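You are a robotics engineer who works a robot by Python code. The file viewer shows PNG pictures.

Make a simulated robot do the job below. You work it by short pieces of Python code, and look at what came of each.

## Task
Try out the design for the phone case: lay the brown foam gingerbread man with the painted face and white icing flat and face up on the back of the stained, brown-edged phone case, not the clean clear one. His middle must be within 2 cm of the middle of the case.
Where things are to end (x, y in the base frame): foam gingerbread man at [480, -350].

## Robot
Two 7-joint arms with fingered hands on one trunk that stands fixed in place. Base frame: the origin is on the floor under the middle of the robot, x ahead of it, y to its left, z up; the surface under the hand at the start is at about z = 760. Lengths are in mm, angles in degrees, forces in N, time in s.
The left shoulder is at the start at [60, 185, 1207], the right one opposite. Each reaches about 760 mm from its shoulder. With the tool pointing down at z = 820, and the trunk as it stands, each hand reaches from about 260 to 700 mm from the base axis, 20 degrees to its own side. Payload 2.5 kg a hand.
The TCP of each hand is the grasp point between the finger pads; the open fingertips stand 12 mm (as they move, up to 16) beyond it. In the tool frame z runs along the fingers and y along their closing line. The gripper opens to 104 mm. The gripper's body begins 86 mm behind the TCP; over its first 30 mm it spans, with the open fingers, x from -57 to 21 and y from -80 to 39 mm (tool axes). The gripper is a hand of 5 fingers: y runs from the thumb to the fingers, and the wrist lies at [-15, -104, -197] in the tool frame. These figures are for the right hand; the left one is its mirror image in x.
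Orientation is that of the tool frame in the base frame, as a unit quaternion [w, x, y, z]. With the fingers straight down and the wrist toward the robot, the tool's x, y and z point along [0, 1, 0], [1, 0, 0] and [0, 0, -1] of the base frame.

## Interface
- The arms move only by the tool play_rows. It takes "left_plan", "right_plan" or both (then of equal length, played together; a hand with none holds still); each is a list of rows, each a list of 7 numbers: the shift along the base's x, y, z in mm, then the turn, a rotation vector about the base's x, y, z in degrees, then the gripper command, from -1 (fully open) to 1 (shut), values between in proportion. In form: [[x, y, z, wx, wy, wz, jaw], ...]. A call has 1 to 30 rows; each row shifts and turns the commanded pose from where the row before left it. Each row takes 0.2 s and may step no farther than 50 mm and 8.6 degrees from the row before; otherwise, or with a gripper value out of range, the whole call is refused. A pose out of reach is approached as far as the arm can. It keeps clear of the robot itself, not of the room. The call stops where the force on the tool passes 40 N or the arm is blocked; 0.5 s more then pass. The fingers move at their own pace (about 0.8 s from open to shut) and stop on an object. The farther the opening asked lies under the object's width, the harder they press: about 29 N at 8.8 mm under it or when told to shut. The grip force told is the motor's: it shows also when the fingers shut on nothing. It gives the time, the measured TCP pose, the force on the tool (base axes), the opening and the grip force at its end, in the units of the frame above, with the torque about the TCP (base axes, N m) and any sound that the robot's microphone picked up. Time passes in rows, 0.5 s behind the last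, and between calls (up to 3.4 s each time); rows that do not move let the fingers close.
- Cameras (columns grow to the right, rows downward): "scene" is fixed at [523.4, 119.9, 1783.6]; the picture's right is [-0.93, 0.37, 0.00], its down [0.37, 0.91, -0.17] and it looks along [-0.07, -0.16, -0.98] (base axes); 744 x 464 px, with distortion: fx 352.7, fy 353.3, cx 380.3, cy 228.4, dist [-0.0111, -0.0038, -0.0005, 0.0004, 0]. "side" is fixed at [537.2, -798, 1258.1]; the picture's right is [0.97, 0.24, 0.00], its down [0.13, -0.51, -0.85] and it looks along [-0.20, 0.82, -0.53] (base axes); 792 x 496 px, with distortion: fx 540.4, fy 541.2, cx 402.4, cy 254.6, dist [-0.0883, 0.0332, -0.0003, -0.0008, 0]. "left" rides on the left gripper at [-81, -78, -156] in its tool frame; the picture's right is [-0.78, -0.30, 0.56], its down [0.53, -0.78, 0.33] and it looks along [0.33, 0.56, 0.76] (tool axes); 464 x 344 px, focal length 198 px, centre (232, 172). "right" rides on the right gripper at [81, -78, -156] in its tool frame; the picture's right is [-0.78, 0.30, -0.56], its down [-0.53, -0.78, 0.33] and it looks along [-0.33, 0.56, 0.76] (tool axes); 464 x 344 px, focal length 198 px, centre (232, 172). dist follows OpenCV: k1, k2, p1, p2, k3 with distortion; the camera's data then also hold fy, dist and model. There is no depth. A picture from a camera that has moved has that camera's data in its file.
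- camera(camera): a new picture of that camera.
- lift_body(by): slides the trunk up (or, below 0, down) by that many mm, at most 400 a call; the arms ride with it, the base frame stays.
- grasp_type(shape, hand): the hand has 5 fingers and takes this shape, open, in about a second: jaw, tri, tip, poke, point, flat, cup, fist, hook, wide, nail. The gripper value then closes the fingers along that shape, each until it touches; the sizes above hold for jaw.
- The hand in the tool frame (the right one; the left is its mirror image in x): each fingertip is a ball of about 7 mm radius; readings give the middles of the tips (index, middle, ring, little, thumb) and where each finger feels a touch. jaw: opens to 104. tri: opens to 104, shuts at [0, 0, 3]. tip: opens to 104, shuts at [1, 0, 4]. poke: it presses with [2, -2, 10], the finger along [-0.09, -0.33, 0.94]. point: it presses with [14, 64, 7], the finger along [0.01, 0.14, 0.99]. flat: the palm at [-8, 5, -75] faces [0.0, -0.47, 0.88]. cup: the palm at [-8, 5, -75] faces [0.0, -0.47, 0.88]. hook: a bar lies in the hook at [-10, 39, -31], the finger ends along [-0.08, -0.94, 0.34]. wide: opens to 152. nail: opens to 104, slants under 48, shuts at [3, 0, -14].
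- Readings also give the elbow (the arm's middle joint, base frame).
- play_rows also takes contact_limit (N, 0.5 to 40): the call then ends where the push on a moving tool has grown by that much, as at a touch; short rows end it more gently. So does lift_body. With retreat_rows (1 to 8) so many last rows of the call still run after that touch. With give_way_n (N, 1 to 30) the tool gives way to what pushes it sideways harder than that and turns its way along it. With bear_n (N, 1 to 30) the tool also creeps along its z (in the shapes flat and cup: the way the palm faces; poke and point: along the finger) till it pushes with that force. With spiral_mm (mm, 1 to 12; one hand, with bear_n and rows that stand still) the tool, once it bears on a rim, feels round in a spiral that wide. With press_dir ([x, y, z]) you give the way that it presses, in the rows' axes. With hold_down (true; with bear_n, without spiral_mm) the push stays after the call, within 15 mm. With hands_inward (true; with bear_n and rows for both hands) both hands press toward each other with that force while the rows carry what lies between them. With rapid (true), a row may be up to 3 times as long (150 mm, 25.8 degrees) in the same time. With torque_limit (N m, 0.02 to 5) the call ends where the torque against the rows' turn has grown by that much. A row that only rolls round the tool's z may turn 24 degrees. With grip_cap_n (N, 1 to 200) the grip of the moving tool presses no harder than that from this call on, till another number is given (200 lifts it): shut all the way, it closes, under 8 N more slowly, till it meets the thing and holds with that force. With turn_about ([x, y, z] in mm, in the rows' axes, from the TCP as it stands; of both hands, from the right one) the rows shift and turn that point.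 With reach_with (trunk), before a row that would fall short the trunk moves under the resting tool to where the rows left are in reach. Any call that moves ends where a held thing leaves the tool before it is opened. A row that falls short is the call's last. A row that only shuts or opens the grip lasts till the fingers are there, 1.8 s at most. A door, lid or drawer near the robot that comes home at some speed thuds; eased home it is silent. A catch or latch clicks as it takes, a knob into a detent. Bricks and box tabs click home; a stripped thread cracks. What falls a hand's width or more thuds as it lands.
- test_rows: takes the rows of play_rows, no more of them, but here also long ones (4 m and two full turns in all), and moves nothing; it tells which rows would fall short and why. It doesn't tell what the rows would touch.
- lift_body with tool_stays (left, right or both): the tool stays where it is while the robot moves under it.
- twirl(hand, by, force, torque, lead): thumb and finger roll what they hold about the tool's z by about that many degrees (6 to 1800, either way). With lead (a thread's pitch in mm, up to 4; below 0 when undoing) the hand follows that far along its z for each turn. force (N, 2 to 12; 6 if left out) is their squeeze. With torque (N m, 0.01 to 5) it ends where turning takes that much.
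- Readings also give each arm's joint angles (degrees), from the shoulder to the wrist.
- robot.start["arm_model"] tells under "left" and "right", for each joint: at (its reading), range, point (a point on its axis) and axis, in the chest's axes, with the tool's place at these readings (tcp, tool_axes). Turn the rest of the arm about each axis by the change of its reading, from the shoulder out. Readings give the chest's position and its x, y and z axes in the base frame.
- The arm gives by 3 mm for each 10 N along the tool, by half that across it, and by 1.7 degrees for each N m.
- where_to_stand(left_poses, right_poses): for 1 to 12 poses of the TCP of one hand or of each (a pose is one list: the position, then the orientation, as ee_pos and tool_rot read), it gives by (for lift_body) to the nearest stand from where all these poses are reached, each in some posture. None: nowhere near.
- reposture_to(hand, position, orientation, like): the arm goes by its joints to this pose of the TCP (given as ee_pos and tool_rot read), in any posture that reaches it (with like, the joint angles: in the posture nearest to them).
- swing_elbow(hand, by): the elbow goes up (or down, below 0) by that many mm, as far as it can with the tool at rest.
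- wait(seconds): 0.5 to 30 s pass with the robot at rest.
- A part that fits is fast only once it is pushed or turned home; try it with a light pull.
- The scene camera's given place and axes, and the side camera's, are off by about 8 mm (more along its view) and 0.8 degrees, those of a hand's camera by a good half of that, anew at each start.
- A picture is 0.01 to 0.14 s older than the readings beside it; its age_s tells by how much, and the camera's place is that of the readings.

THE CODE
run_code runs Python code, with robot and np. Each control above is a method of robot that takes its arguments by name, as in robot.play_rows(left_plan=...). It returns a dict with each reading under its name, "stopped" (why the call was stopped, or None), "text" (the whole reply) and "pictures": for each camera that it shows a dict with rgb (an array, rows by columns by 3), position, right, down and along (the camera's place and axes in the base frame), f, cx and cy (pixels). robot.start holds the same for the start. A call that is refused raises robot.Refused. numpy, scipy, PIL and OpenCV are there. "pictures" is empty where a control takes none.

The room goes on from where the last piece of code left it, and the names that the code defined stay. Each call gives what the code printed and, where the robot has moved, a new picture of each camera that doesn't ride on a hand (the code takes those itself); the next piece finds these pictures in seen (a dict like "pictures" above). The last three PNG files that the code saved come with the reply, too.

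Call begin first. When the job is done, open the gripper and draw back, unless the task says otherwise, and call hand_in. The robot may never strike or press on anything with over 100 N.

Request:
begin()

```text
The code runs in /workdir/runs/start0.
clock: 0.0
left_ee_pos: [532.1, 396.7, 965.2]
left_tool_rot: [0.0, 0.707, 0.708, 0.0]
left_force: [0.8, 0.3, -0.2]
left_ft_torque: [-0.01, 0.01, -0.02]
left_opening: 103.5
left_grip_force: 0.1
left_shape: jaw
left_fingertips: [[-6.3, 57.8, 3.1], [10.9, 59.2, 3.4], [28.9, 60.2, 0.3], [42.4, 57.2, -18.6], [-0.9, -58.7, 1.7]]
left_joint angles: [37.4, 30.6, 13.4, 79.4, 29.6, -88.0, -16.9]
left_elbow: [215.3, 324.8, 1036.0]
right_ee_pos: [364.1, -373.8, 999.6]
right_tool_rot: [0.001, 0.708, 0.707, -0.001]
right_force: [-0.6, 0.2, -0.6]
right_ft_torque: [-0.01, 0.01, 0.02]
right_opening: 103.5
right_grip_force: 0.2
right_shape: jaw
right_fingertips: [[6.0, 57.3, 3.2], [-11.0, 58.9, 3.8], [-27.6, 58.9, -0.5], [-42.9, 57.3, -18.9], [0.4, -59.4, 2.5]]
right_joint angles: [-25.3, 61.5, 41.7, 123.7, 65.8, -78.4, 13.2]
right_elbow: [19.2, -429.5, 1092.4]
trunk travel left (down, up): [-602.0, 338.0]
chest position: [0.1, -0.8, 1206.2]
chest axes: [[1.0, 0.0, 0.0], [0.0, 1.0, 0.0], [0.0, 0.0, 1.0]]
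at 0 s; pictures: scene, side
```

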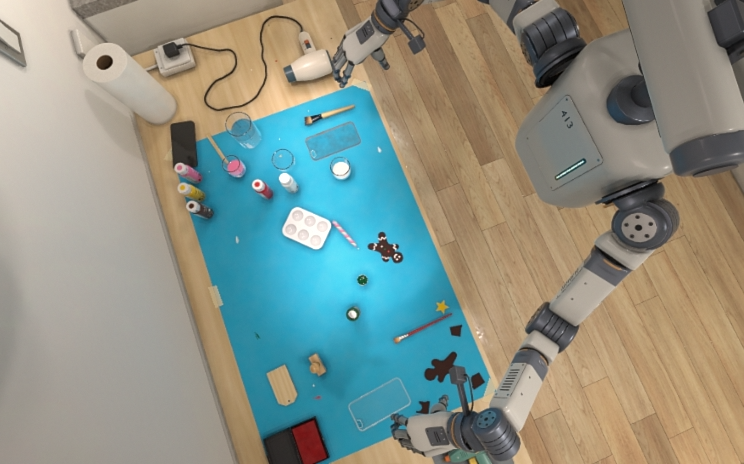

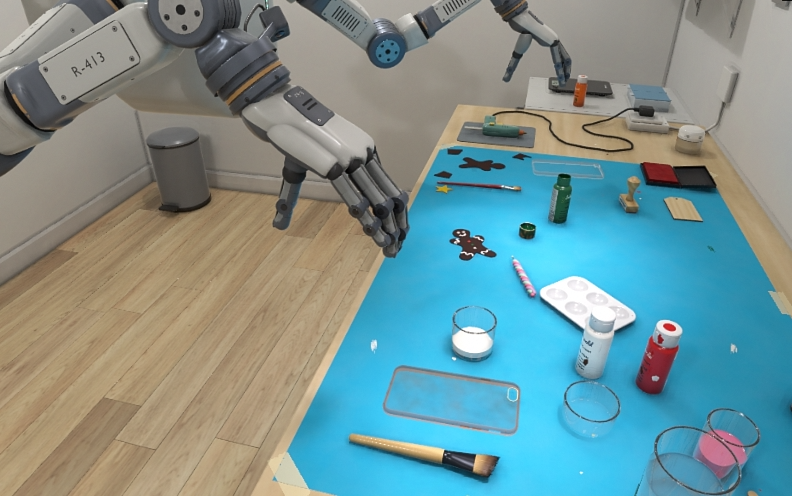

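```python
import cv2
from PIL import Image
print(robot.start.keys())
P=robot.start['pictures']
for k,v in P.items(): print(k,{a:(b if a!='rgb' else b.shape) for a,b in v.items()})
def ray(p,u,v):
    f=p['f']; fy=p.get('fy',f)
    K=np.array([[f,0,p['cx']],[0,fy,p['cy']],[0,0,1.]])
    d=np.array(p.get('dist',[0,0,0,0,0]),float)
    x,y=cv2.undistortPoints(np.array([[[u,v]]],float),K,d)[0,0]
    r=np.array(p['right'])*x+np.array(p['down'])*y+np.array(p['along'])
    return np.array(p['position'],float),r
def px2z(p,u,v,z=760):
    o,r=ray(p,u,v); return o+r*(z-o[2])/r[2]
def proj(p,X):
    f=p['f']; fy=p.get('fy',f)
    K=np.array([[f,0,p['cx']],[0,fy,p['cy']],[0,0,1.]])
    d=np.array(p.get('dist',[0,0,0,0,0]),float)
    R=np.array([p['right'],p['down'],p['along']],float)
    Xc=(np.atleast_2d(X)-np.array(p['position']))@R.T
    return cv2.projectPoints(Xc.astype(float),np.zeros(3),np.zeros(3),K,d)[0][:,0]
def crop(p,u0,v0,u1,v1,s,name):
    im=Image.fromarray(p['rgb'][v0:v1,u0:u1]).resize(((u1-u0)*s,(v1-v0)*s),Image.LANCZOS); im.save(name)
crop(P['scene'],290,90,450,300,5,'a.png')
crop(P['side'],340,200,620,490,4,'b.png')
print(px2z(P['scene'],386,248),px2z(P['side'],472,245))
print(px2z(P['scene'],333,141),px2z(P['side'],453,399))
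```

```text
dict_keys(['stopped', 'text', 'clock', 'left_ee_pos', 'left_tool_rot', 'left_force', 'left_ft_torque', 'left_opening', 'left_grip_force', 'left_shape', 'left_fingertips', 'left_joint angles', 'left_elbow', 'right_ee_pos', 'right_tool_rot', 'right_force', 'right_ft_torque', 'right_opening', 'right_grip_force', 'right_shape', 'right_fingertips', 'right_joint angles', 'right_elbow', 'trunk travel left (down, up)', 'chest position', 'chest axes', 'pictures', 'arm_model'])
scene {'position': array([ 523.4,  119.9, 1783.6]), 'right': array([-0.9279,  0.3729,  0.    ]), 'down': array([ 0.3672,  0.9135, -0.175 ]), 'along': array([-0.0653, -0.1624, -0.9846]), 'f': 352.7, 'cx': 380.3, 'cy': 228.4, 'fy': 353.3, 'dist': array([-0.0111, -0.0038, -0.0005,  0.0004,  0.    ]), 'model': 'radial', 'age_s': 0.044, 'rgb': (464, 744, 3)}
right {'position': array([ 286.1, -292.9, 1153.1]), 'right': array([ 0.2952, -0.7764,  0.5569]), 'down': array([-0.7776, -0.5338, -0.332 ]), 'along': array([ 0.555 , -0.3351, -0.7613]), 'f': 198.4, 'cx': 232.0, 'cy': 172.0, 'age_s': 0.032, 'rgb': (344, 464, 3)}
left {'position': array([ 455. ,  315.6, 1120.3]), 'right': array([-0.2972, -0.7759, -0.5565]), 'down': array([-0.7768,  0.5354, -0.3316]), 'along': array([ 0.5552,  0.3337, -0.7618]), 'f': 198.4, 'cx': 232.0, 'cy': 172.0, 'age_s': 0.042, 'rgb': (344, 464, 3)}
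side {'position': array([ 537.2, -798. , 1258.1]), 'right': array([0.9715, 0.2372, 0.    ]), 'down': array([ 0.1255, -0.5141, -0.8485]), 'along': array([-0.2012,  0.8243, -0.5292]), 'f': 540.4, 'cx': 402.4, 'cy': 254.6, 'fy': 541.2, 'dist': array([-0.0883,  0.0332, -0.0003, -0.0008,  0.    ]), 'model': 'radial', 'age_s': 0.019, 'rgb': (496, 792, 3)}
[461.71237746  11.09675372 760.        ] [461.55207643  39.10028518 760.        ]
[ 489.0040782  -357.03392753  760.        ] [ 487.36009498 -331.9759396   760.        ]
at 0 s; pictures: a.png, b.png
```

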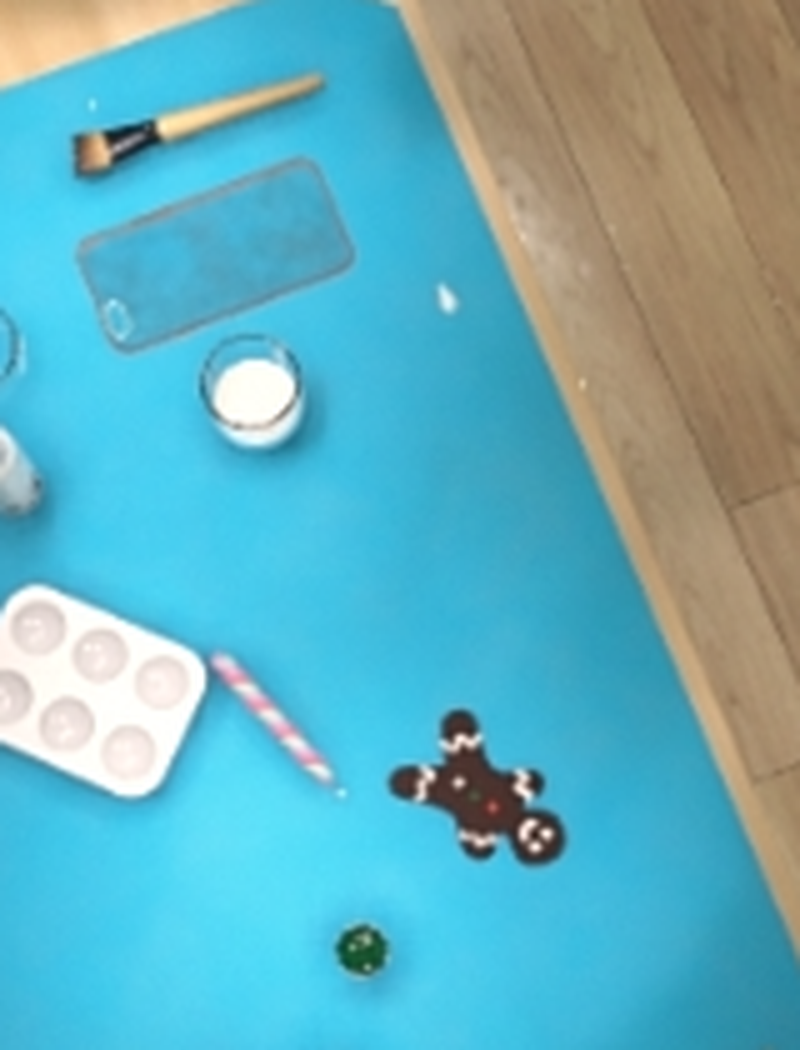

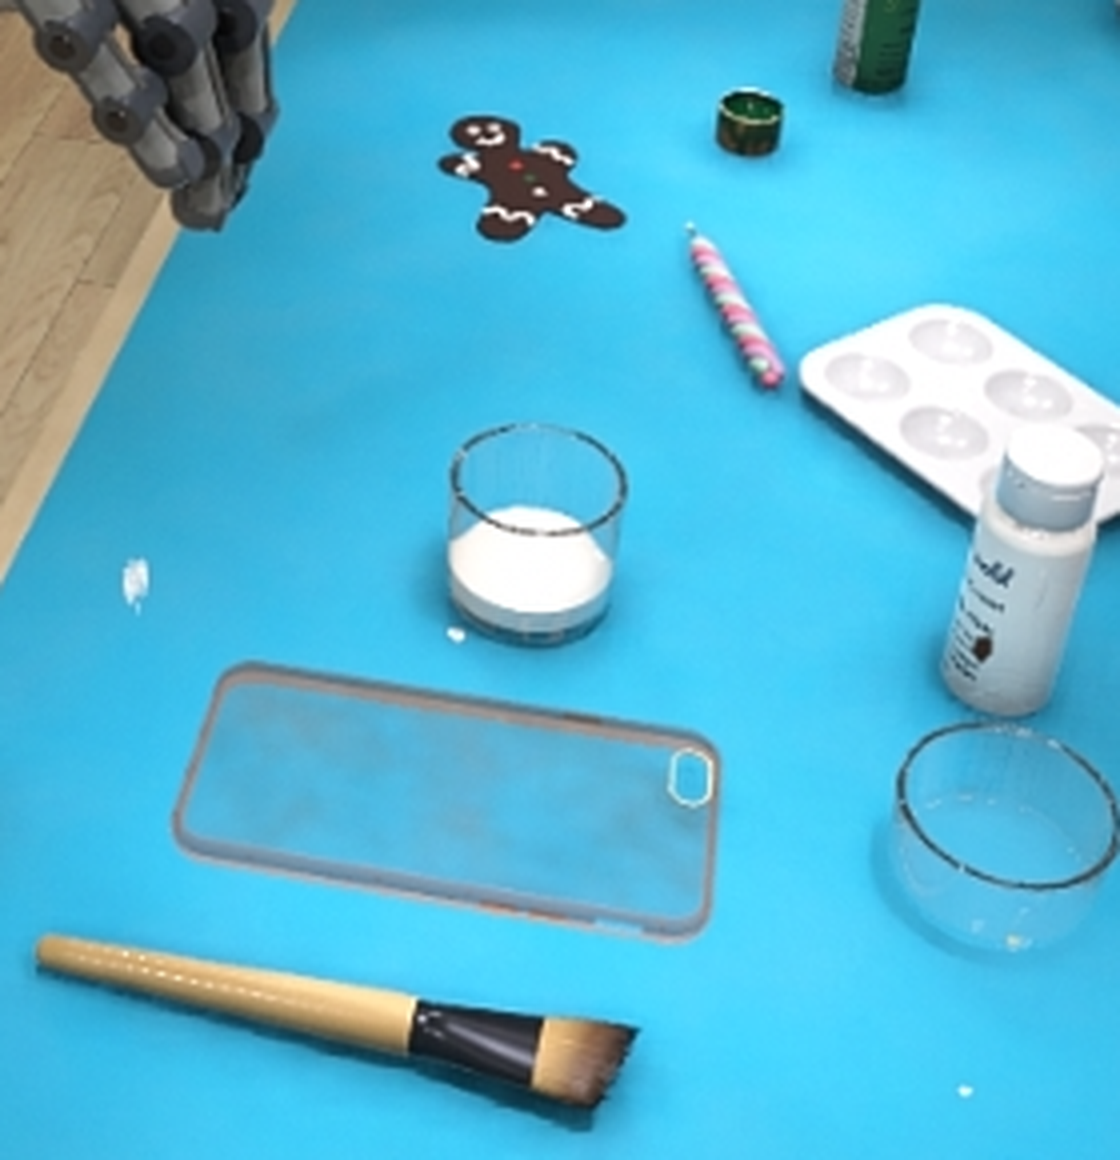

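```python
from scipy.spatial.transform import Rotation as Rot
S={'r':robot.start}
def q2R(q): return Rot.from_quat([q[1],q[2],q[3],q[0]])
def R2q(R):
    q=R.as_quat(); return [q[3],q[0],q[1],q[2]]
R0=Rot.from_matrix(np.array([[0,1,0],[1,0,0],[0,0,-1]]).T)
def Ryaw(a): return Rot.from_euler('z',a,degrees=True)*R0
def show(r):
    print('stopped',r['stopped'])
    for k in ['right_ee_pos','right_tool_rot','right_force','right_ft_torque','right_opening','right_grip_force','right_shape','right_fingertips','right_joint angles','right_elbow']:
        if k in r: print(' ',k,r[k])
    for k in r:
        if 'touch' in k or 'sound' in k: print(' ',k,r[k])
def mkrows(pos,R,jaw,step=40,astep=7,n=None):
    r=S['r']; p0=np.array(r['right_ee_pos']); Ra=q2R(r['right_tool_rot'])
    d=np.array(pos,float)-p0; w=(R*Ra.inv()).as_rotvec(degrees=True)
    if n is None: n=int(max(1,np.ceil(np.linalg.norm(d)/step),np.ceil(np.linalg.norm(w)/astep)))
    return [list(map(float,list(d/n)+list(w/n)+[jaw])) for _ in range(n)]
def play(rows,**kw):
    r=robot.play_rows(right_plan=rows,**kw); S['r']=r; return r
def goto(pos,R,jaw,step=40,astep=7,**kw):
    return play(mkrows(pos,R,jaw,step,astep),**kw)
def snap(cam,name=None,s=2):
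    p=robot.camera(camera=cam)['pictures'][cam]
    if name:
        h,w=p['rgb'].shape[:2]; Image.fromarray(p['rgb']).resize((w*s,h*s),Image.LANCZOS).save(name)
    return p
p0=snap('right','r0.png')
rows=mkrows([440,-60,930],R0,-1)
print(robot.test_rows(right_plan=rows)['text'])
```

```text
every row is in reach
right fingertips at the last pose, as now bent (base frame): [[498.0, -53.0, 927.0], [499.0, -70.0, 926.0], [499.0, -87.0, 930.0], [497.0, -102.0, 949.0], [381.0, -60.0, 928.0]]
at 0 s; pictures: scene, side, r0.png
```

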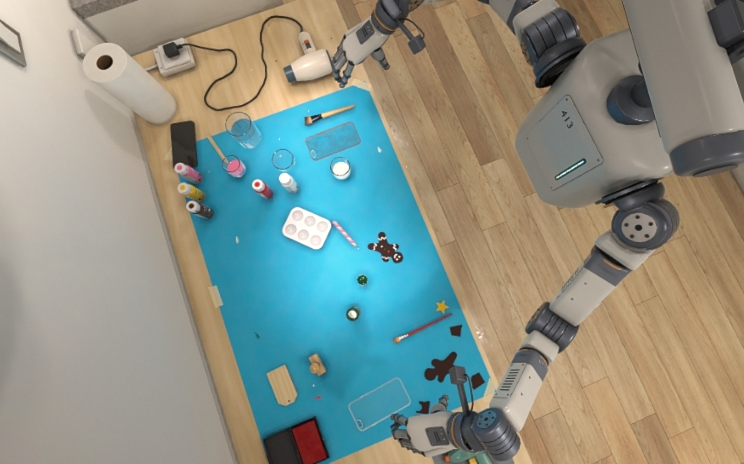

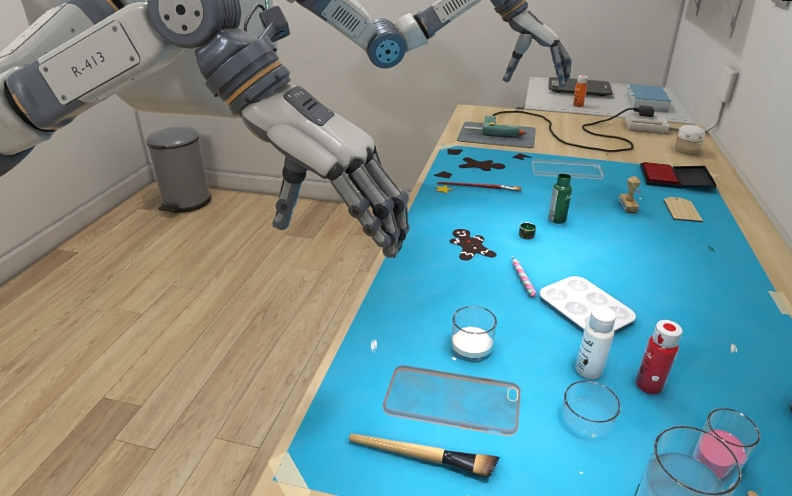

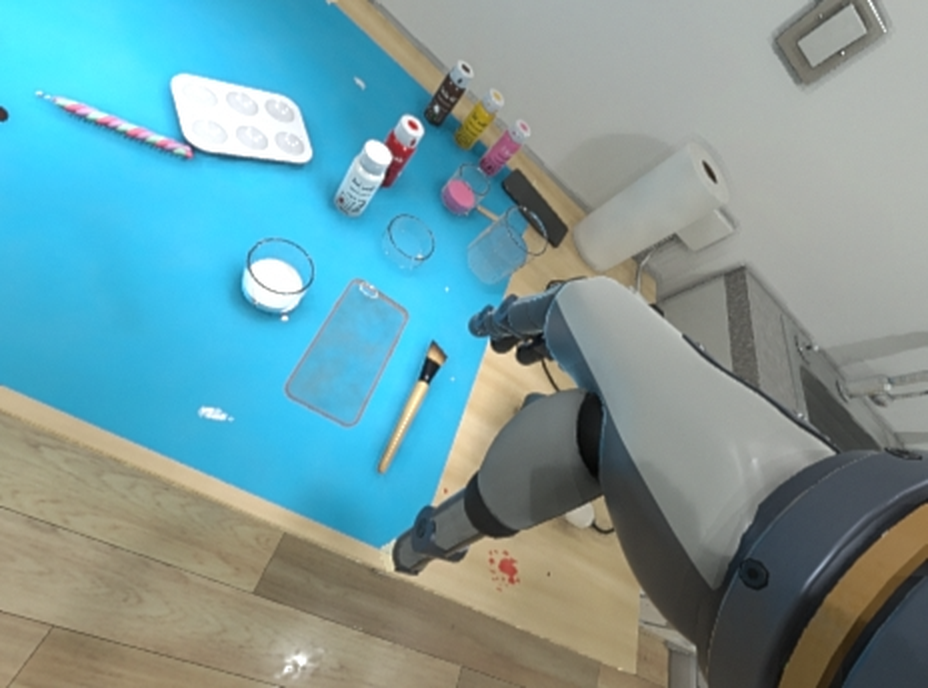

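```python
r=goto([440,-400,880],R0,-1); show(r)
pc1=snap('right','r1.png',3)
```

```text
stopped None
  right_ee_pos [440.0, -398.9, 881.3]
  right_tool_rot [-0.001, 0.707, 0.707, -0.001]
  right_force [0.6, 0.0, -0.7]
  right_ft_torque [-0.01, 0.02, 0.01]
  right_opening 104.1
  right_grip_force 0.0
  right_shape jaw
  right_fingertips [[6.0, 57.3, 3.2], [-11.0, 58.9, 3.8], [-27.6, 58.9, -0.5], [-42.9, 57.3, -18.9], [0.4, -59.4, 2.5]]
  right_joint angles [-2.2, 63.1, -0.1, 96.8, 58.5, -54.2, 7.5]
  right_elbow [76.9, -427.1, 1083.9]
at 1 s; pictures: scene, side, r1.png
```

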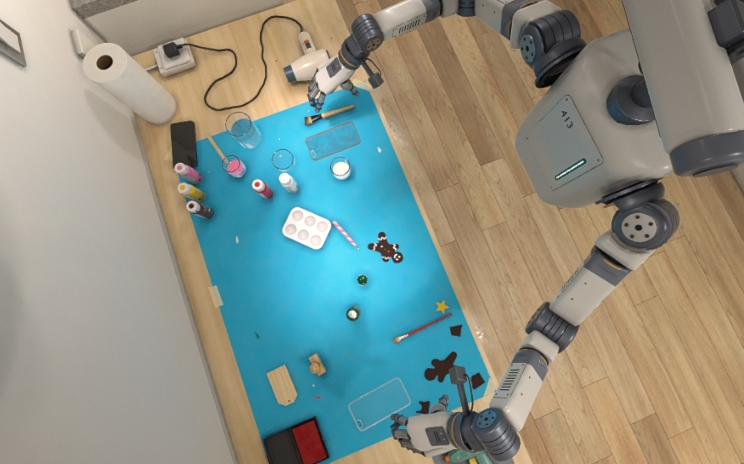

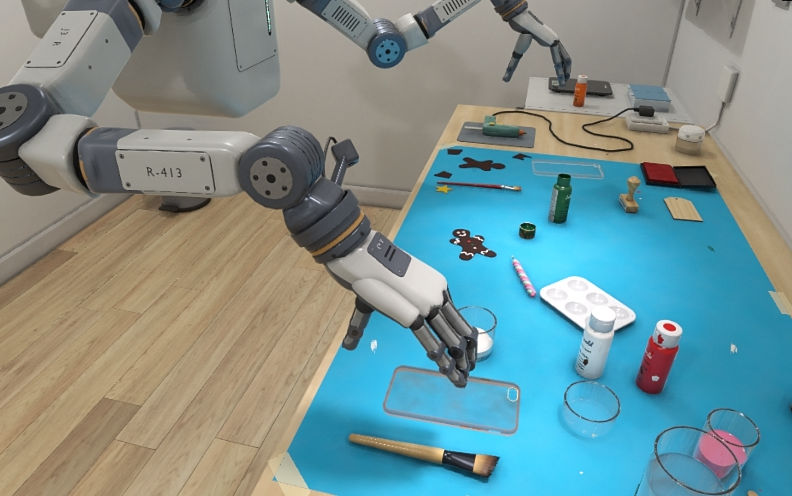

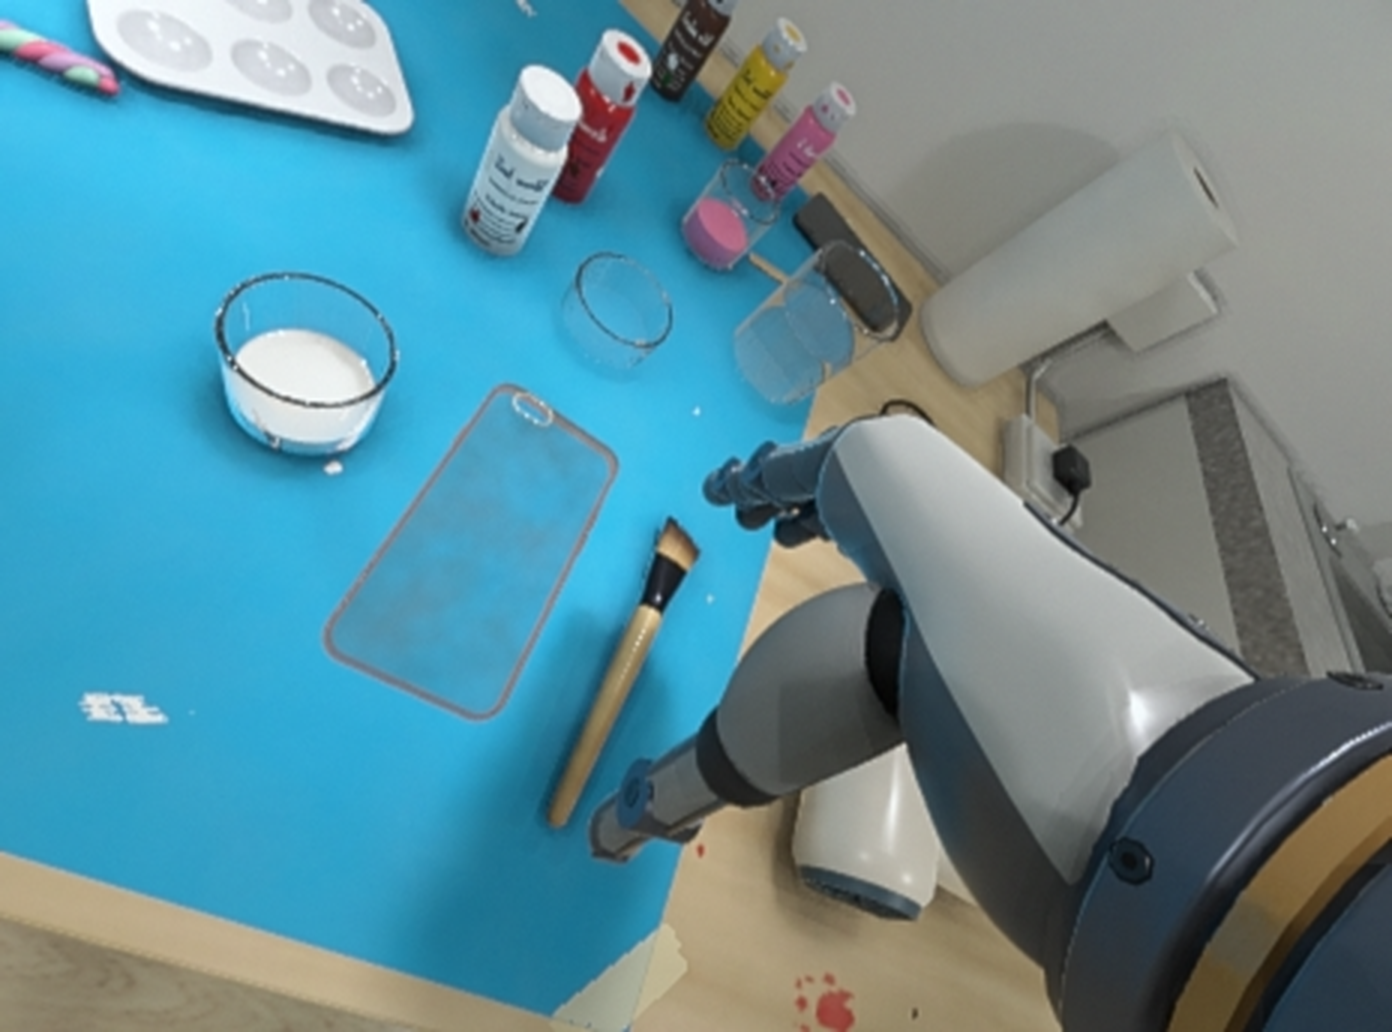

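```python
def up(u,v,s): return (u+0.5)/s-0.5,(v+0.5)/s-0.5
for z in (760,768):
  C=[px2z(pc1,*up(u,v,3),z) for u,v in [(500,375),(626,457),(490,729),(315,645)]]
  print(z,np.round(C,1),np.mean(C,0))
  C=[px2z(p0,*up(u,v,2),z) for u,v in [(356,276),(412,312),(353,430),(283,393)]]
  print(z,np.round(C,1),np.mean(C,0))
print('glass',px2z(pc1,*up(305,392,3),762))
r=goto([420,-380,940],R0,-1)
r=goto([420,-40,930],R0,-1)
pm1=snap('right','r1.png',3)
r=goto([420,-40,850],R0,-1); show(r)
pm2=snap('right','r2.png',3)
```

```text
760 [[ 566.4 -303.   760. ]
 [ 569.8 -384.1  760. ]
 [ 407.3 -384.7  760. ]
 [ 408.  -307.9  760. ]] [ 487.86946792 -344.91419031  760.        ]
760 [[ 565.5 -307.   760. ]
 [ 568.2 -384.7  760. ]
 [ 407.1 -385.1  760. ]
 [ 407.  -309.7  760. ]] [ 486.92719276 -346.61598507  760.        ]
768 [[ 560.5 -303.4  768. ]
 [ 563.8 -382.2  768. ]
 [ 406.  -382.8  768. ]
 [ 406.6 -308.2  768. ]] [ 484.23846885 -344.16885146  768.        ]
768 [[ 559.8 -306.7  768. ]
 [ 562.4 -382.8  768. ]
 [ 404.6 -383.2  768. ]
 [ 404.5 -309.4  768. ]] [ 482.84014737 -345.52280807  768.        ]
glass [ 497.27542378 -244.26300111  762.        ]
stopped None
  right_ee_pos [420.5, -41.4, 848.0]
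  right_tool_rot [-0.004, 0.708, 0.707, -0.001]
  right_force [0.1, 0.3, -0.1]
  right_ft_torque [-0.01, 0.02, -0.01]
  right_opening 104.1
  right_grip_force 0.0
  right_shape jaw
  right_fingertips [[6.0, 57.3, 3.2], [-11.0, 58.9, 3.8], [-27.6, 58.9, -0.5], [-42.9, 57.3, -18.9], [0.4, -59.4, 2.5]]
  right_joint angles [24.9, 21.0, -51.6, 112.1, 3.6, -88.2, 54.6]
  right_elbow [182.8, -267.5, 976.4]
at 5 s; pictures: scene, side, r1.png, r2.png
```

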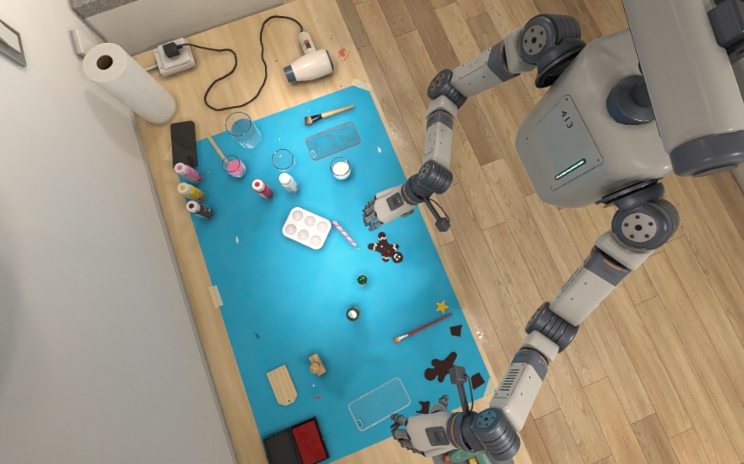

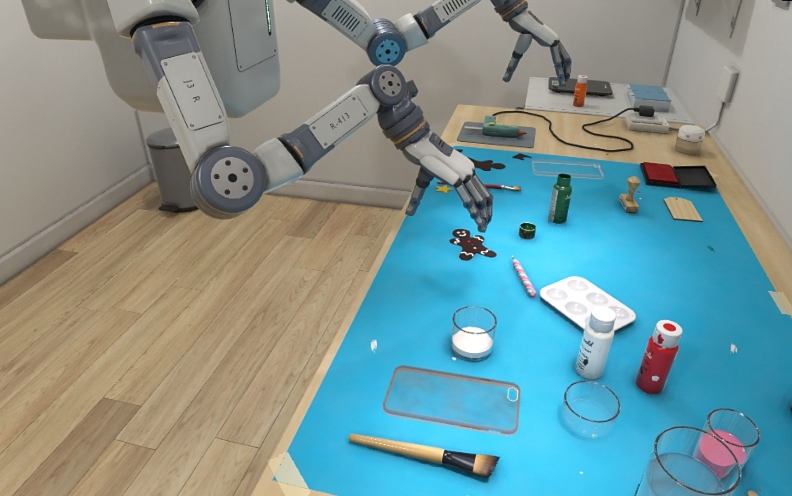

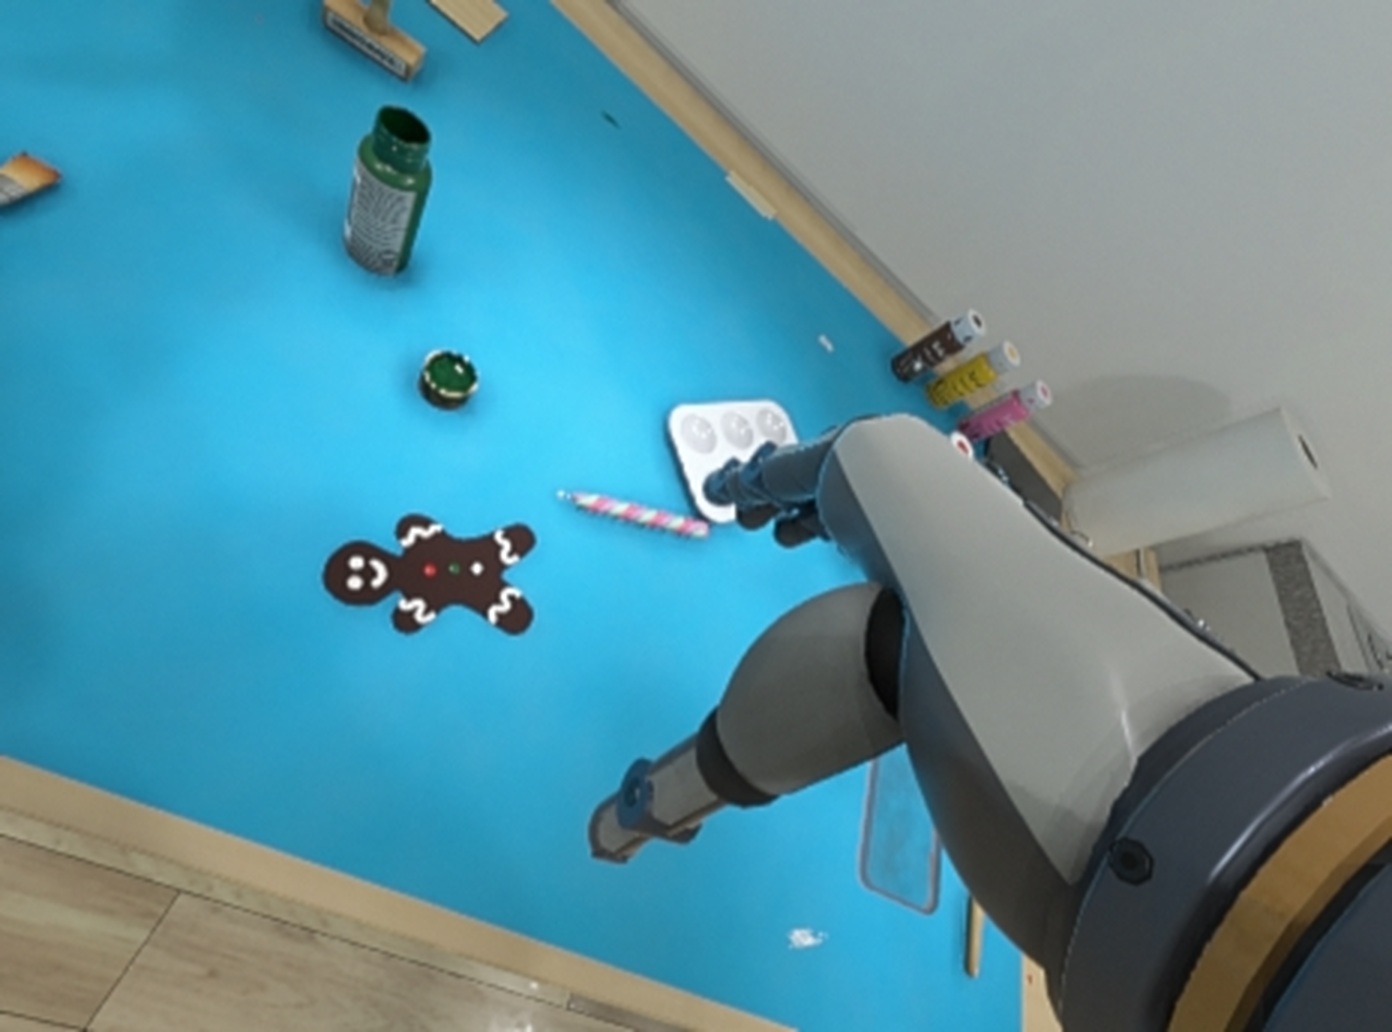

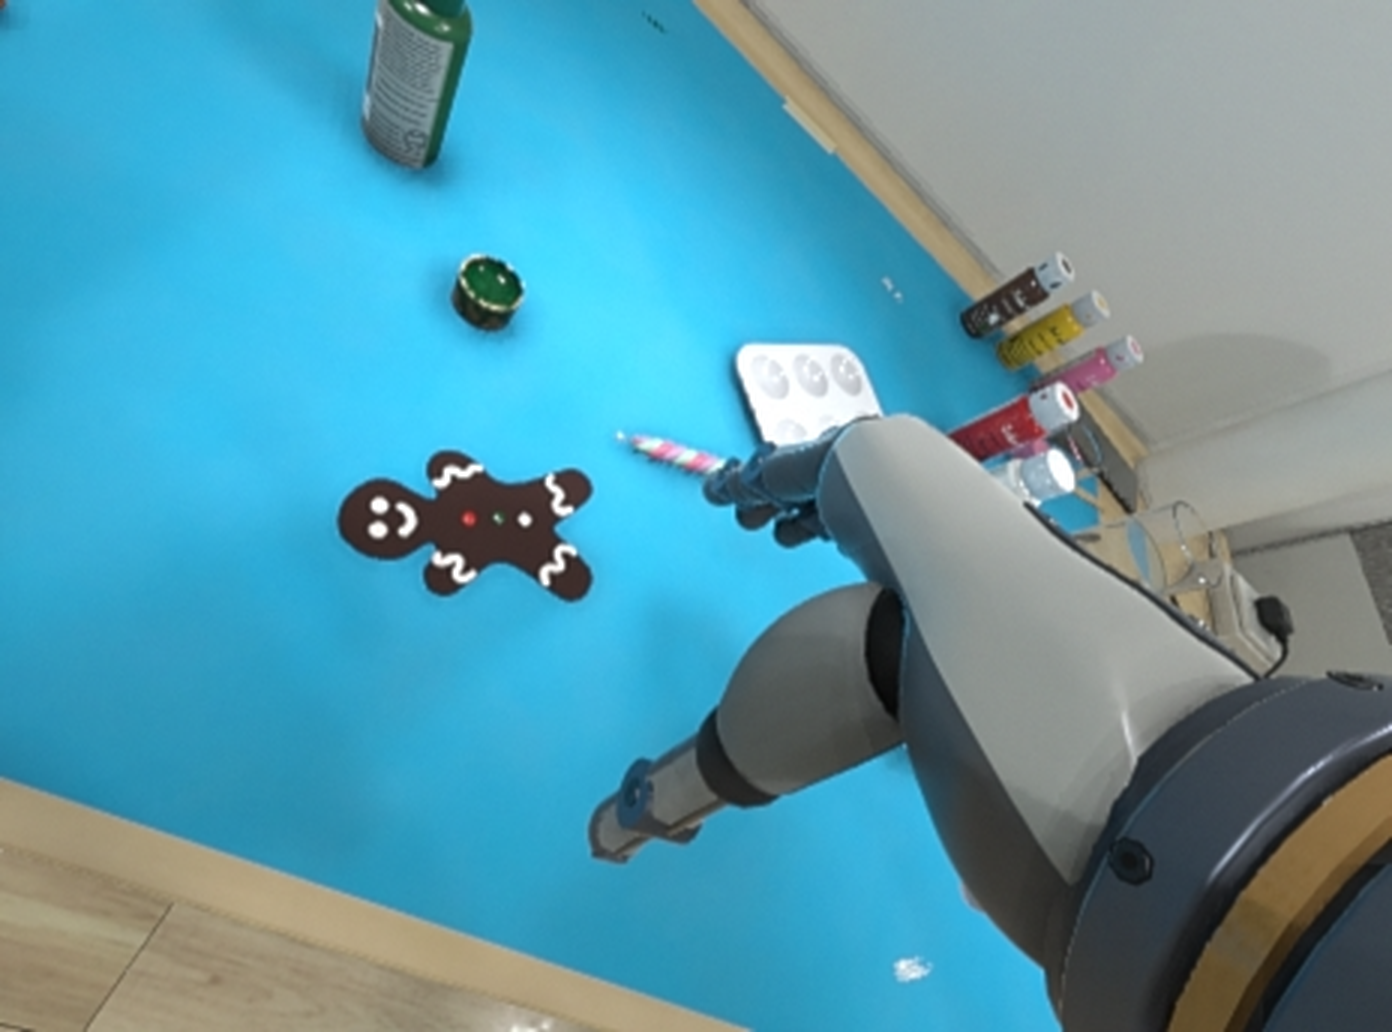

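```python
def ortho(p,cx,cy,half=80,z=761,s=5,name=None,grid=10,marks=()):
    n=int(2*half*s)
    ii,jj=np.meshgrid(np.arange(n),np.arange(n),indexing='ij')
    X=cx+half-(ii+.5)/s; Y=cy+half-(jj+.5)/s   # up = +x, left = +y
    uv=proj(p,np.stack([X.ravel(),Y.ravel(),np.full(n*n,z)],1)).reshape(n,n,2).astype(np.float32)
    im=cv2.remap(p['rgb'],uv[...,0],uv[...,1],cv2.INTER_CUBIC)
    out=im.copy()
    if grid:
        g=out.copy()
        for x in range(int(np.ceil((cx-half)/grid))*grid,int(cx+half),grid):
            i=int((cx+half-x)*s); cv2.line(g,(0,i),(n,i),(255,255,0),1); cv2.putText(out,str(x),(0,i-2),0,.4,(0,0,0),1);cv2.putText(g,str(x),(0,i-2),0,.4,(0,0,0),1)
        for y in range(int(np.ceil((cy-half)/grid))*grid,int(cy+half),grid):
            j=int((cy+half-y)*s); cv2.line(g,(j,0),(j,n),(255,255,0),1); cv2.putText(out,str(y),(j+2,10),0,.4,(0,0,0),1);cv2.putText(g,str(y),(j+2,10),0,.4,(0,0,0),1)
        out=cv2.addWeighted(out,.7,g,.3,0)
    for m in marks:
        cv2.circle(out,(int((cy+half-m[1])*s),int((cx+half-m[0])*s)),int((m[2] if len(m)>2 else 1)*s),(255,0,255),1)
    if name: Image.fromarray(out).save(name)
    return im,X,Y
from scipy import ndimage as ni
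def manmask(im):
    a=im.astype(float)
    m=(a[...,2]-a[...,0])<60
    m=ni.binary_fill_holes(ni.binary_opening(m,iterations=2))
    l,n=ni.label(m); c=l[l.shape[0]//2,l.shape[1]//2]
    return l==c
for p,nm in ((pm1,'a.png'),(pm2,'b.png')):
    im,X,Y=ortho(p,460,20,name=nm)
    m=manmask(im); pts=np.stack([X[m],Y[m]],1); c=pts.mean(0)
    w,v=np.linalg.eigh(np.cov(pts.T)); ax=v[:,1]*np.sign(v[1,1])
    t=(pts-c)@ax; s_=(pts-c)@np.array([ax[1],-ax[0]])
    print(c,ax,np.degrees(np.arctan2(ax[1],ax[0])),t.min(),t.max(),s_.min(),s_.max())
    for tt in range(-45,60,5):
        k=abs(t-tt)<.3
        if k.any(): print(tt,round(s_[k].min(),1),round(s_[k].max(),1),round(np.ptp(s_[k]),1))
```

```text
[455.76899657  24.10773719] [-0.50073125  0.8656028 ] 120.04839106944442 -48.856641026250514 54.494104862339334 -33.04662326307401 31.42342338296505
-45 -26.2 28.6 54.7
-40 -32.0 29.7 61.6
-35 -33.0 28.4 61.4
-30 -31.2 26.4 57.6
-25 -28.0 23.9 52.0
-20 -23.8 21.6 45.3
-15 -20.2 20.1 40.2
-10 -17.5 19.2 36.8
-5 -16.5 19.6 36.1
0 -18.0 22.7 40.7
5 -22.7 27.7 50.4
10 -27.1 30.5 57.5
15 -30.1 31.4 61.5
20 -30.0 29.8 59.8
25 -10.3 9.2 19.4
30 -14.0 11.6 25.6
35 -16.2 14.1 30.3
40 -16.4 15.3 31.7
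45 -15.3 14.0 29.4
50 -11.9 9.9 21.8
[454.03410062  23.8145447 ] [-0.4990291   0.86658523] 119.9357865066246 -48.67507548229298 54.402227577522154 -33.0340755310895 31.404271463647564
-45 -25.5 28.3 53.8
-40 -31.8 29.9 61.7
-35 -33.0 28.3 61.3
-30 -31.4 26.5 58.0
-25 -28.1 23.9 52.0
-20 -24.0 21.8 45.8
-15 -20.4 20.0 40.4
-10 -17.6 19.1 36.7
-5 -16.6 19.8 36.4
0 -18.1 23.0 41.1
5 -22.6 27.7 50.4
10 -26.8 30.6 57.4
15 -30.2 31.3 61.4
20 -30.0 29.7 59.7
25 -10.3 9.3 19.6
30 -14.2 11.7 25.9
35 -16.4 14.4 30.7
40 -16.5 15.4 31.9
45 -15.2 14.1 29.3
50 -11.7 9.8 21.5
at 5 s; pictures: a.png, b.png
```

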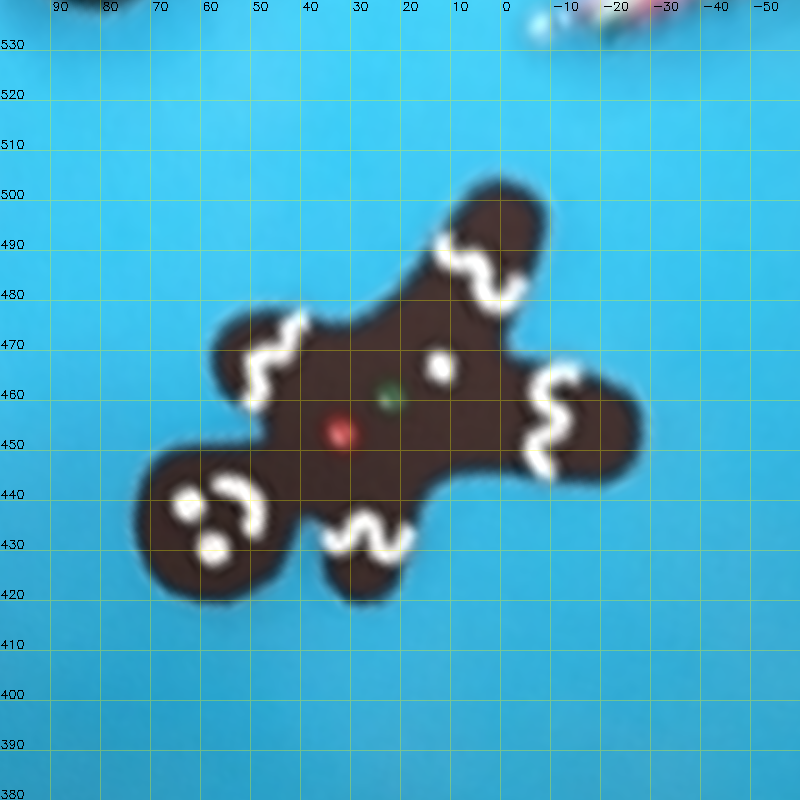

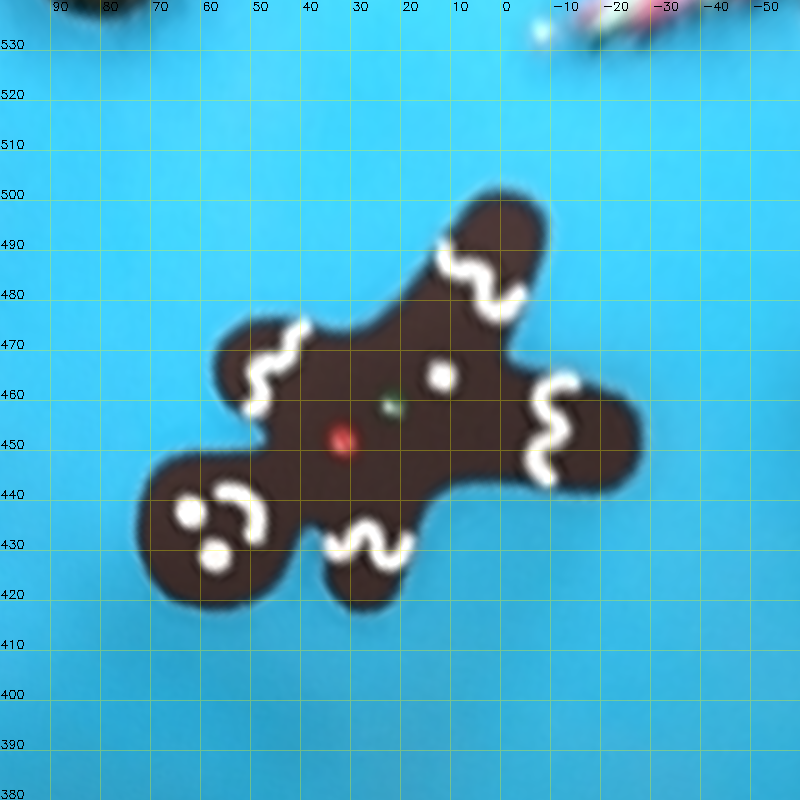

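```python
r=robot.grasp_type(shape='nail',hand='right'); S['r']=r; show(r)
def jw(o): return 1-2*o/104
r=goto([440,0,850],Ryaw(33),jw(46)); 
r=play([[0,0,0,0,0,0,jw(46)]]*3); show(r); print(r['text'])
for yaw in (33,60,89,-60,-91):
    print(yaw,robot.where_to_stand(right_poses=[[458,20,765]+R2q(Ryaw(33)),[482,-347,775]+R2q(Ryaw(yaw)),[482,-347,860]+R2q(Ryaw(yaw))])['text'])
pm3=snap('right','r1.png',3)
```

```text
stopped None
  right_ee_pos [420.3, -41.1, 849.5]
  right_tool_rot [-0.003, 0.708, 0.707, -0.001]
  right_force [-0.2, 0.3, 0.0]
  right_ft_torque [0.0, 0.01, 0.02]
  right_opening 103.2
  right_grip_force 0.0
  right_shape nail
  right_fingertips [[1.6, 57.8, 2.8], [-8.5, -3.9, -45.9], [-25.6, -7.2, -52.1], [-37.1, -9.2, -56.1], [0.4, -59.4, 2.5]]
  right_joint angles [24.9, 21.0, -51.6, 112.2, 3.5, -88.3, 54.6]
  right_elbow [182.8, -267.5, 976.4]
stopped None
  right_ee_pos [440.0, -1.1, 848.7]
  right_tool_rot [0.0, 0.476, 0.879, 0.0]
  right_force [-0.4, -0.2, -0.6]
  right_ft_torque [-0.01, -0.03, 0.01]
  right_opening 45.2
  right_grip_force 0.1
  right_shape nail
  right_fingertips [[0.9, 30.3, -12.8], [-8.9, -3.8, -47.7], [-24.7, -7.1, -55.5], [-36.2, -8.4, -61.9], [2.1, -30.3, -15.3]]
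  right_joint angles [34.6, 24.5, -55.6, 103.7, 27.0, -68.8, 26.0]
  right_elbow [214.1, -280.5, 1003.5]
clock: 8.4
left_ee_pos: [532.1, 396.7, 965.1]
left_tool_rot: [0.0, 0.707, 0.708, 0.0]
left_force: [0.3, 0.3, 0.1]
left_mean force: [0.09, -0.2, -0.05]
left_ft_torque: [0.01, -0.02, 0.03]
left_opening: 103.5
left_grip_force: 0.0
left_shape: jaw
left_fingertips: [[-6.3, 57.8, 3.1], [10.9, 59.2, 3.4], [28.9, 60.2, 0.3], [42.4, 57.2, -18.6], [-0.9, -58.7, 1.7]]
left_joint angles: [37.5, 30.6, 13.4, 79.4, 29.6, -88.1, -16.9]
left_elbow: [215.2, 326.8, 1034.4]
right_ee_pos: [440.0, -1.1, 848.7]
right_tool_rot: [0.0, 0.476, 0.879, 0.0]
right_force: [-0.4, -0.2, -0.6]
right_mean force: [0.2, 0.19, -0.05]
right_ft_torque: [-0.01, -0.03, 0.01]
right_opening: 45.2
right_grip_force: 0.1
right_shape: nail
right_fingertips: [[0.9, 30.3, -12.8], [-8.9, -3.8, -47.7], [-24.7, -7.1, -55.5], [-36.2, -8.4, -61.9], [2.1, -30.3, -15.3]]
right_joint angles: [34.6, 24.5, -55.6, 103.7, 27.0, -68.8, 26.0]
right_elbow: [214.1, -280.5, 1003.5]
right joints allow a turn about the tool's z of: [80.0, -120.0]
trunk travel left (down, up): [-602.0, 338.0]
chest position: [0.9, 0.4, 1205.3]
chest axes: [[1.0, 0.0, 0.0], [0.0, 1.0, 0.0], [0.0, 0.0, 1.0]]
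33 by: -200.0
60 by: -200.0
89 by: None
-60 by: -100.0
-91 by: -200.0
at 8 s; pictures: scene, side, r1.png
```

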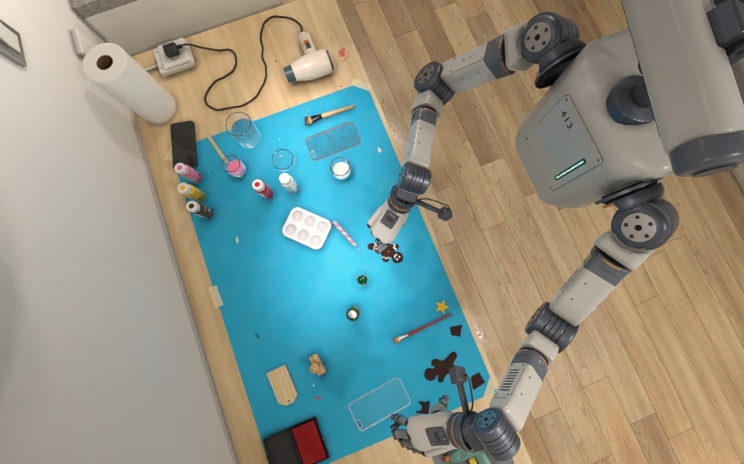

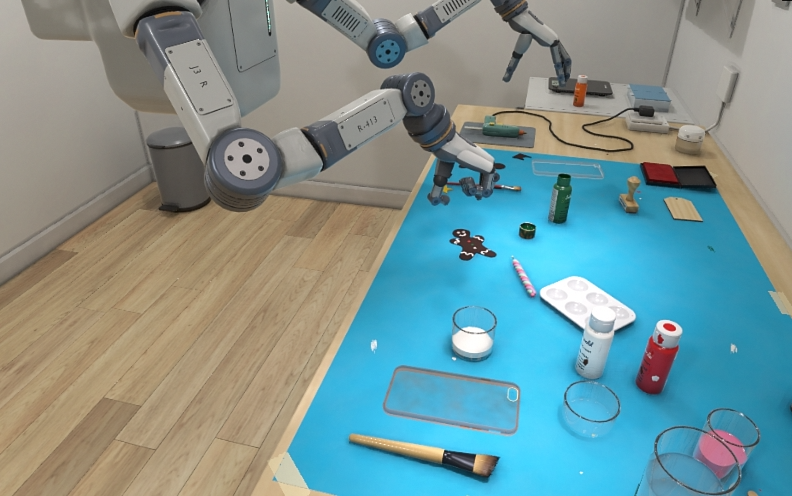

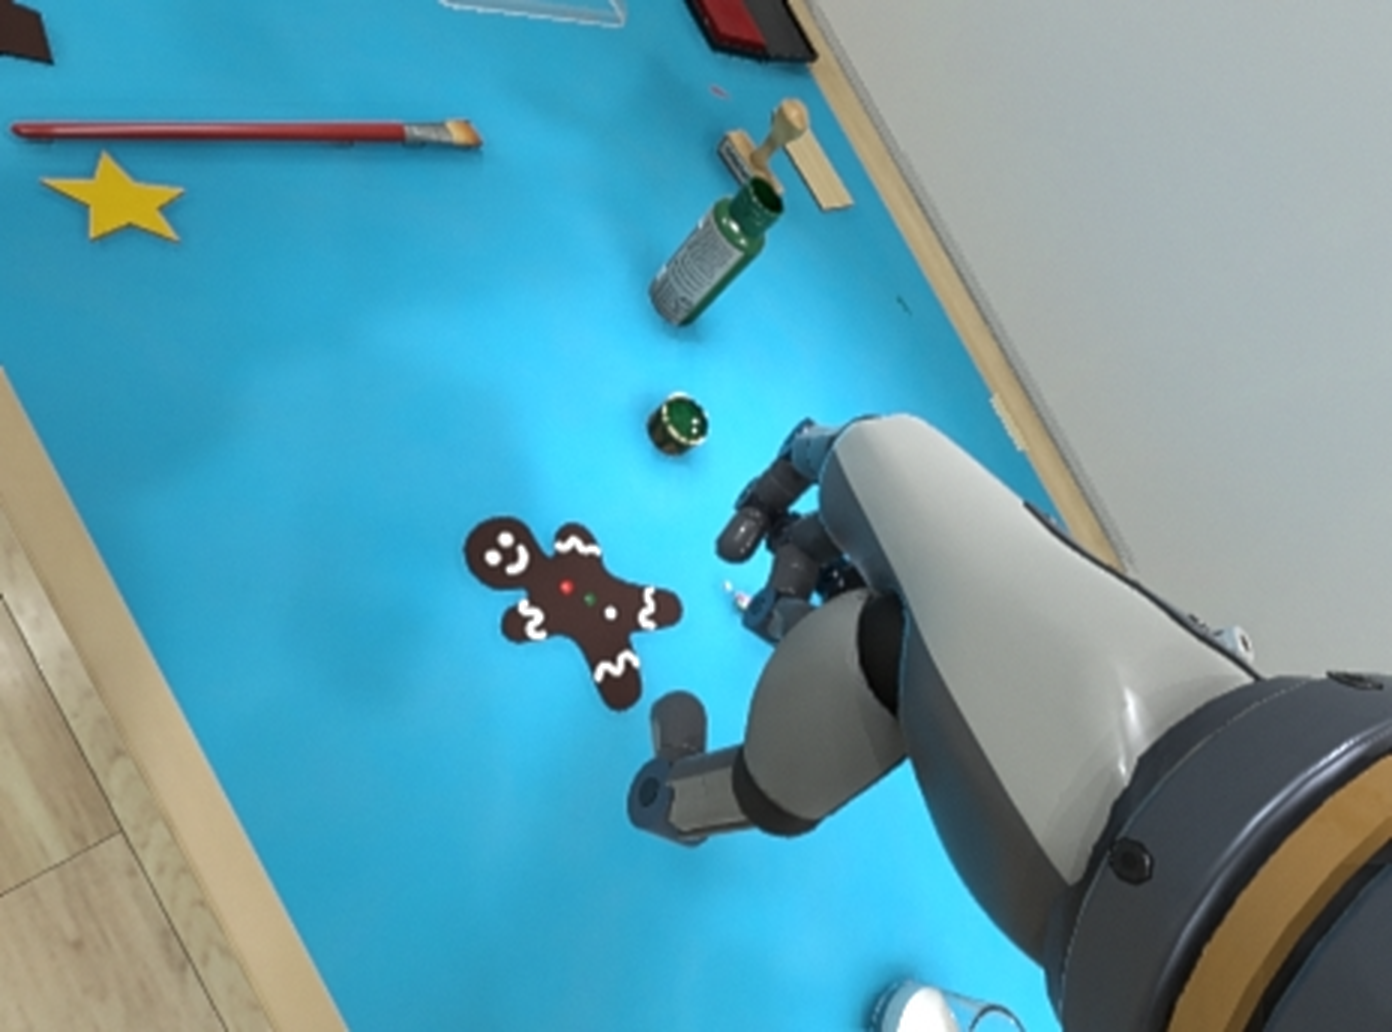

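```python
def tips(r):
    R=q2R(r['right_tool_rot']); return np.array(r['right_ee_pos'])+R.apply(np.array(r['right_fingertips']))
def marktips(p,r,name,box=(170,130,310,300),s=7):
    u0,v0,u1,v1=box
    im=np.array(Image.fromarray(p['rgb'][v0:v1,u0:u1]).resize(((u1-u0)*s,(v1-v0)*s),Image.LANCZOS))
    T=tips(r)
    for t,uv in zip(T[[0,4]],proj(p,T[[0,4]])):
        d=(t-p['position'])@p['along']
        cv2.circle(im,(int((uv[0]-u0+.5)*s),int((uv[1]-v0+.5)*s)),int(7*p['f']/d*s),(255,0,255),1)
    Image.fromarray(im).save(name)
marktips(pm3,r,'a.png')
im,X,Y=ortho(pm3,460,20,name='b.png')
m=manmask(im); print(np.stack([X[m],Y[m]],1).mean(0))
print(robot.test_rows(right_plan=[[18,20,-97,0,0,0,0]])['text'])
for yaw in (33,60,75,89,-60,-91):
    print(yaw,robot.test_rows(right_plan=[[18,20,-97,0,0,0,0],[0,0,110,0,0,0,0],[24,-367,0,0,0,yaw-33,0],[0,0,-100,0,0,0,0]])['text'])
```

```text
[452.58420689  23.59637169]
every row is in reach
right fingertips at the last pose, as now bent (base frame): [[483.0, 36.0, 765.0], [460.0, 9.0, 799.0], [466.0, -6.0, 807.0], [472.0, -17.0, 814.0], [431.0, 3.0, 767.0]]
33 every row is in reach
right fingertips at the last pose, as now bent (base frame): [[507.0, -331.0, 775.0], [484.0, -358.0, 809.0], [490.0, -373.0, 817.0], [496.0, -384.0, 824.0], [455.0, -364.0, 777.0]]
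60 every row is in reach
right fingertips at the last pose, as now bent (base frame): [[496.0, -322.0, 775.0], [488.0, -357.0, 809.0], [501.0, -367.0, 817.0], [510.0, -374.0, 824.0], [465.0, -375.0, 777.0]]
75 right hand would fall short: row 4 (row 4: the arm is stretched; short by 40.0 mm and 0.0 degrees; the last pose is in reach with the trunk moved by -50.0 mm; with reach_with the robot looks for a place from which the rows are in reach)
right fingertips at the last pose, as now bent (base frame): [[489.0, -319.0, 775.0], [490.0, -355.0, 809.0], [505.0, -362.0, 817.0], [516.0, -366.0, 824.0], [472.0, -378.0, 777.0]]
89 right hand would fall short: row 4 (row 4: the arm is stretched; short by 99.0 mm and 0.0 degrees; the last pose is in reach with the trunk moved by -100.0 mm; with reach_with the robot looks for a place from which the rows are in reach)
right fingertips at the last pose, as now bent (base frame): [[482.0, -319.0, 775.0], [491.0, -353.0, 809.0], [507.0, -356.0, 817.0], [519.0, -357.0, 824.0], [480.0, -380.0, 777.0]]
-60 every row is in reach
right fingertips at the last pose, as now bent (base frame): [[498.0, -374.0, 775.0], [472.0, -350.0, 809.0], [457.0, -355.0, 817.0], [446.0, -360.0, 824.0], [468.0, -321.0, 777.0]]
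-91 every row is in reach
right fingertips at the last pose, as now bent (base frame): [[483.0, -379.0, 775.0], [473.0, -344.0, 809.0], [457.0, -341.0, 817.0], [445.0, -340.0, 824.0], [485.0, -318.0, 777.0]]
at 8 s; pictures: scene, side, a.png, b.png
```

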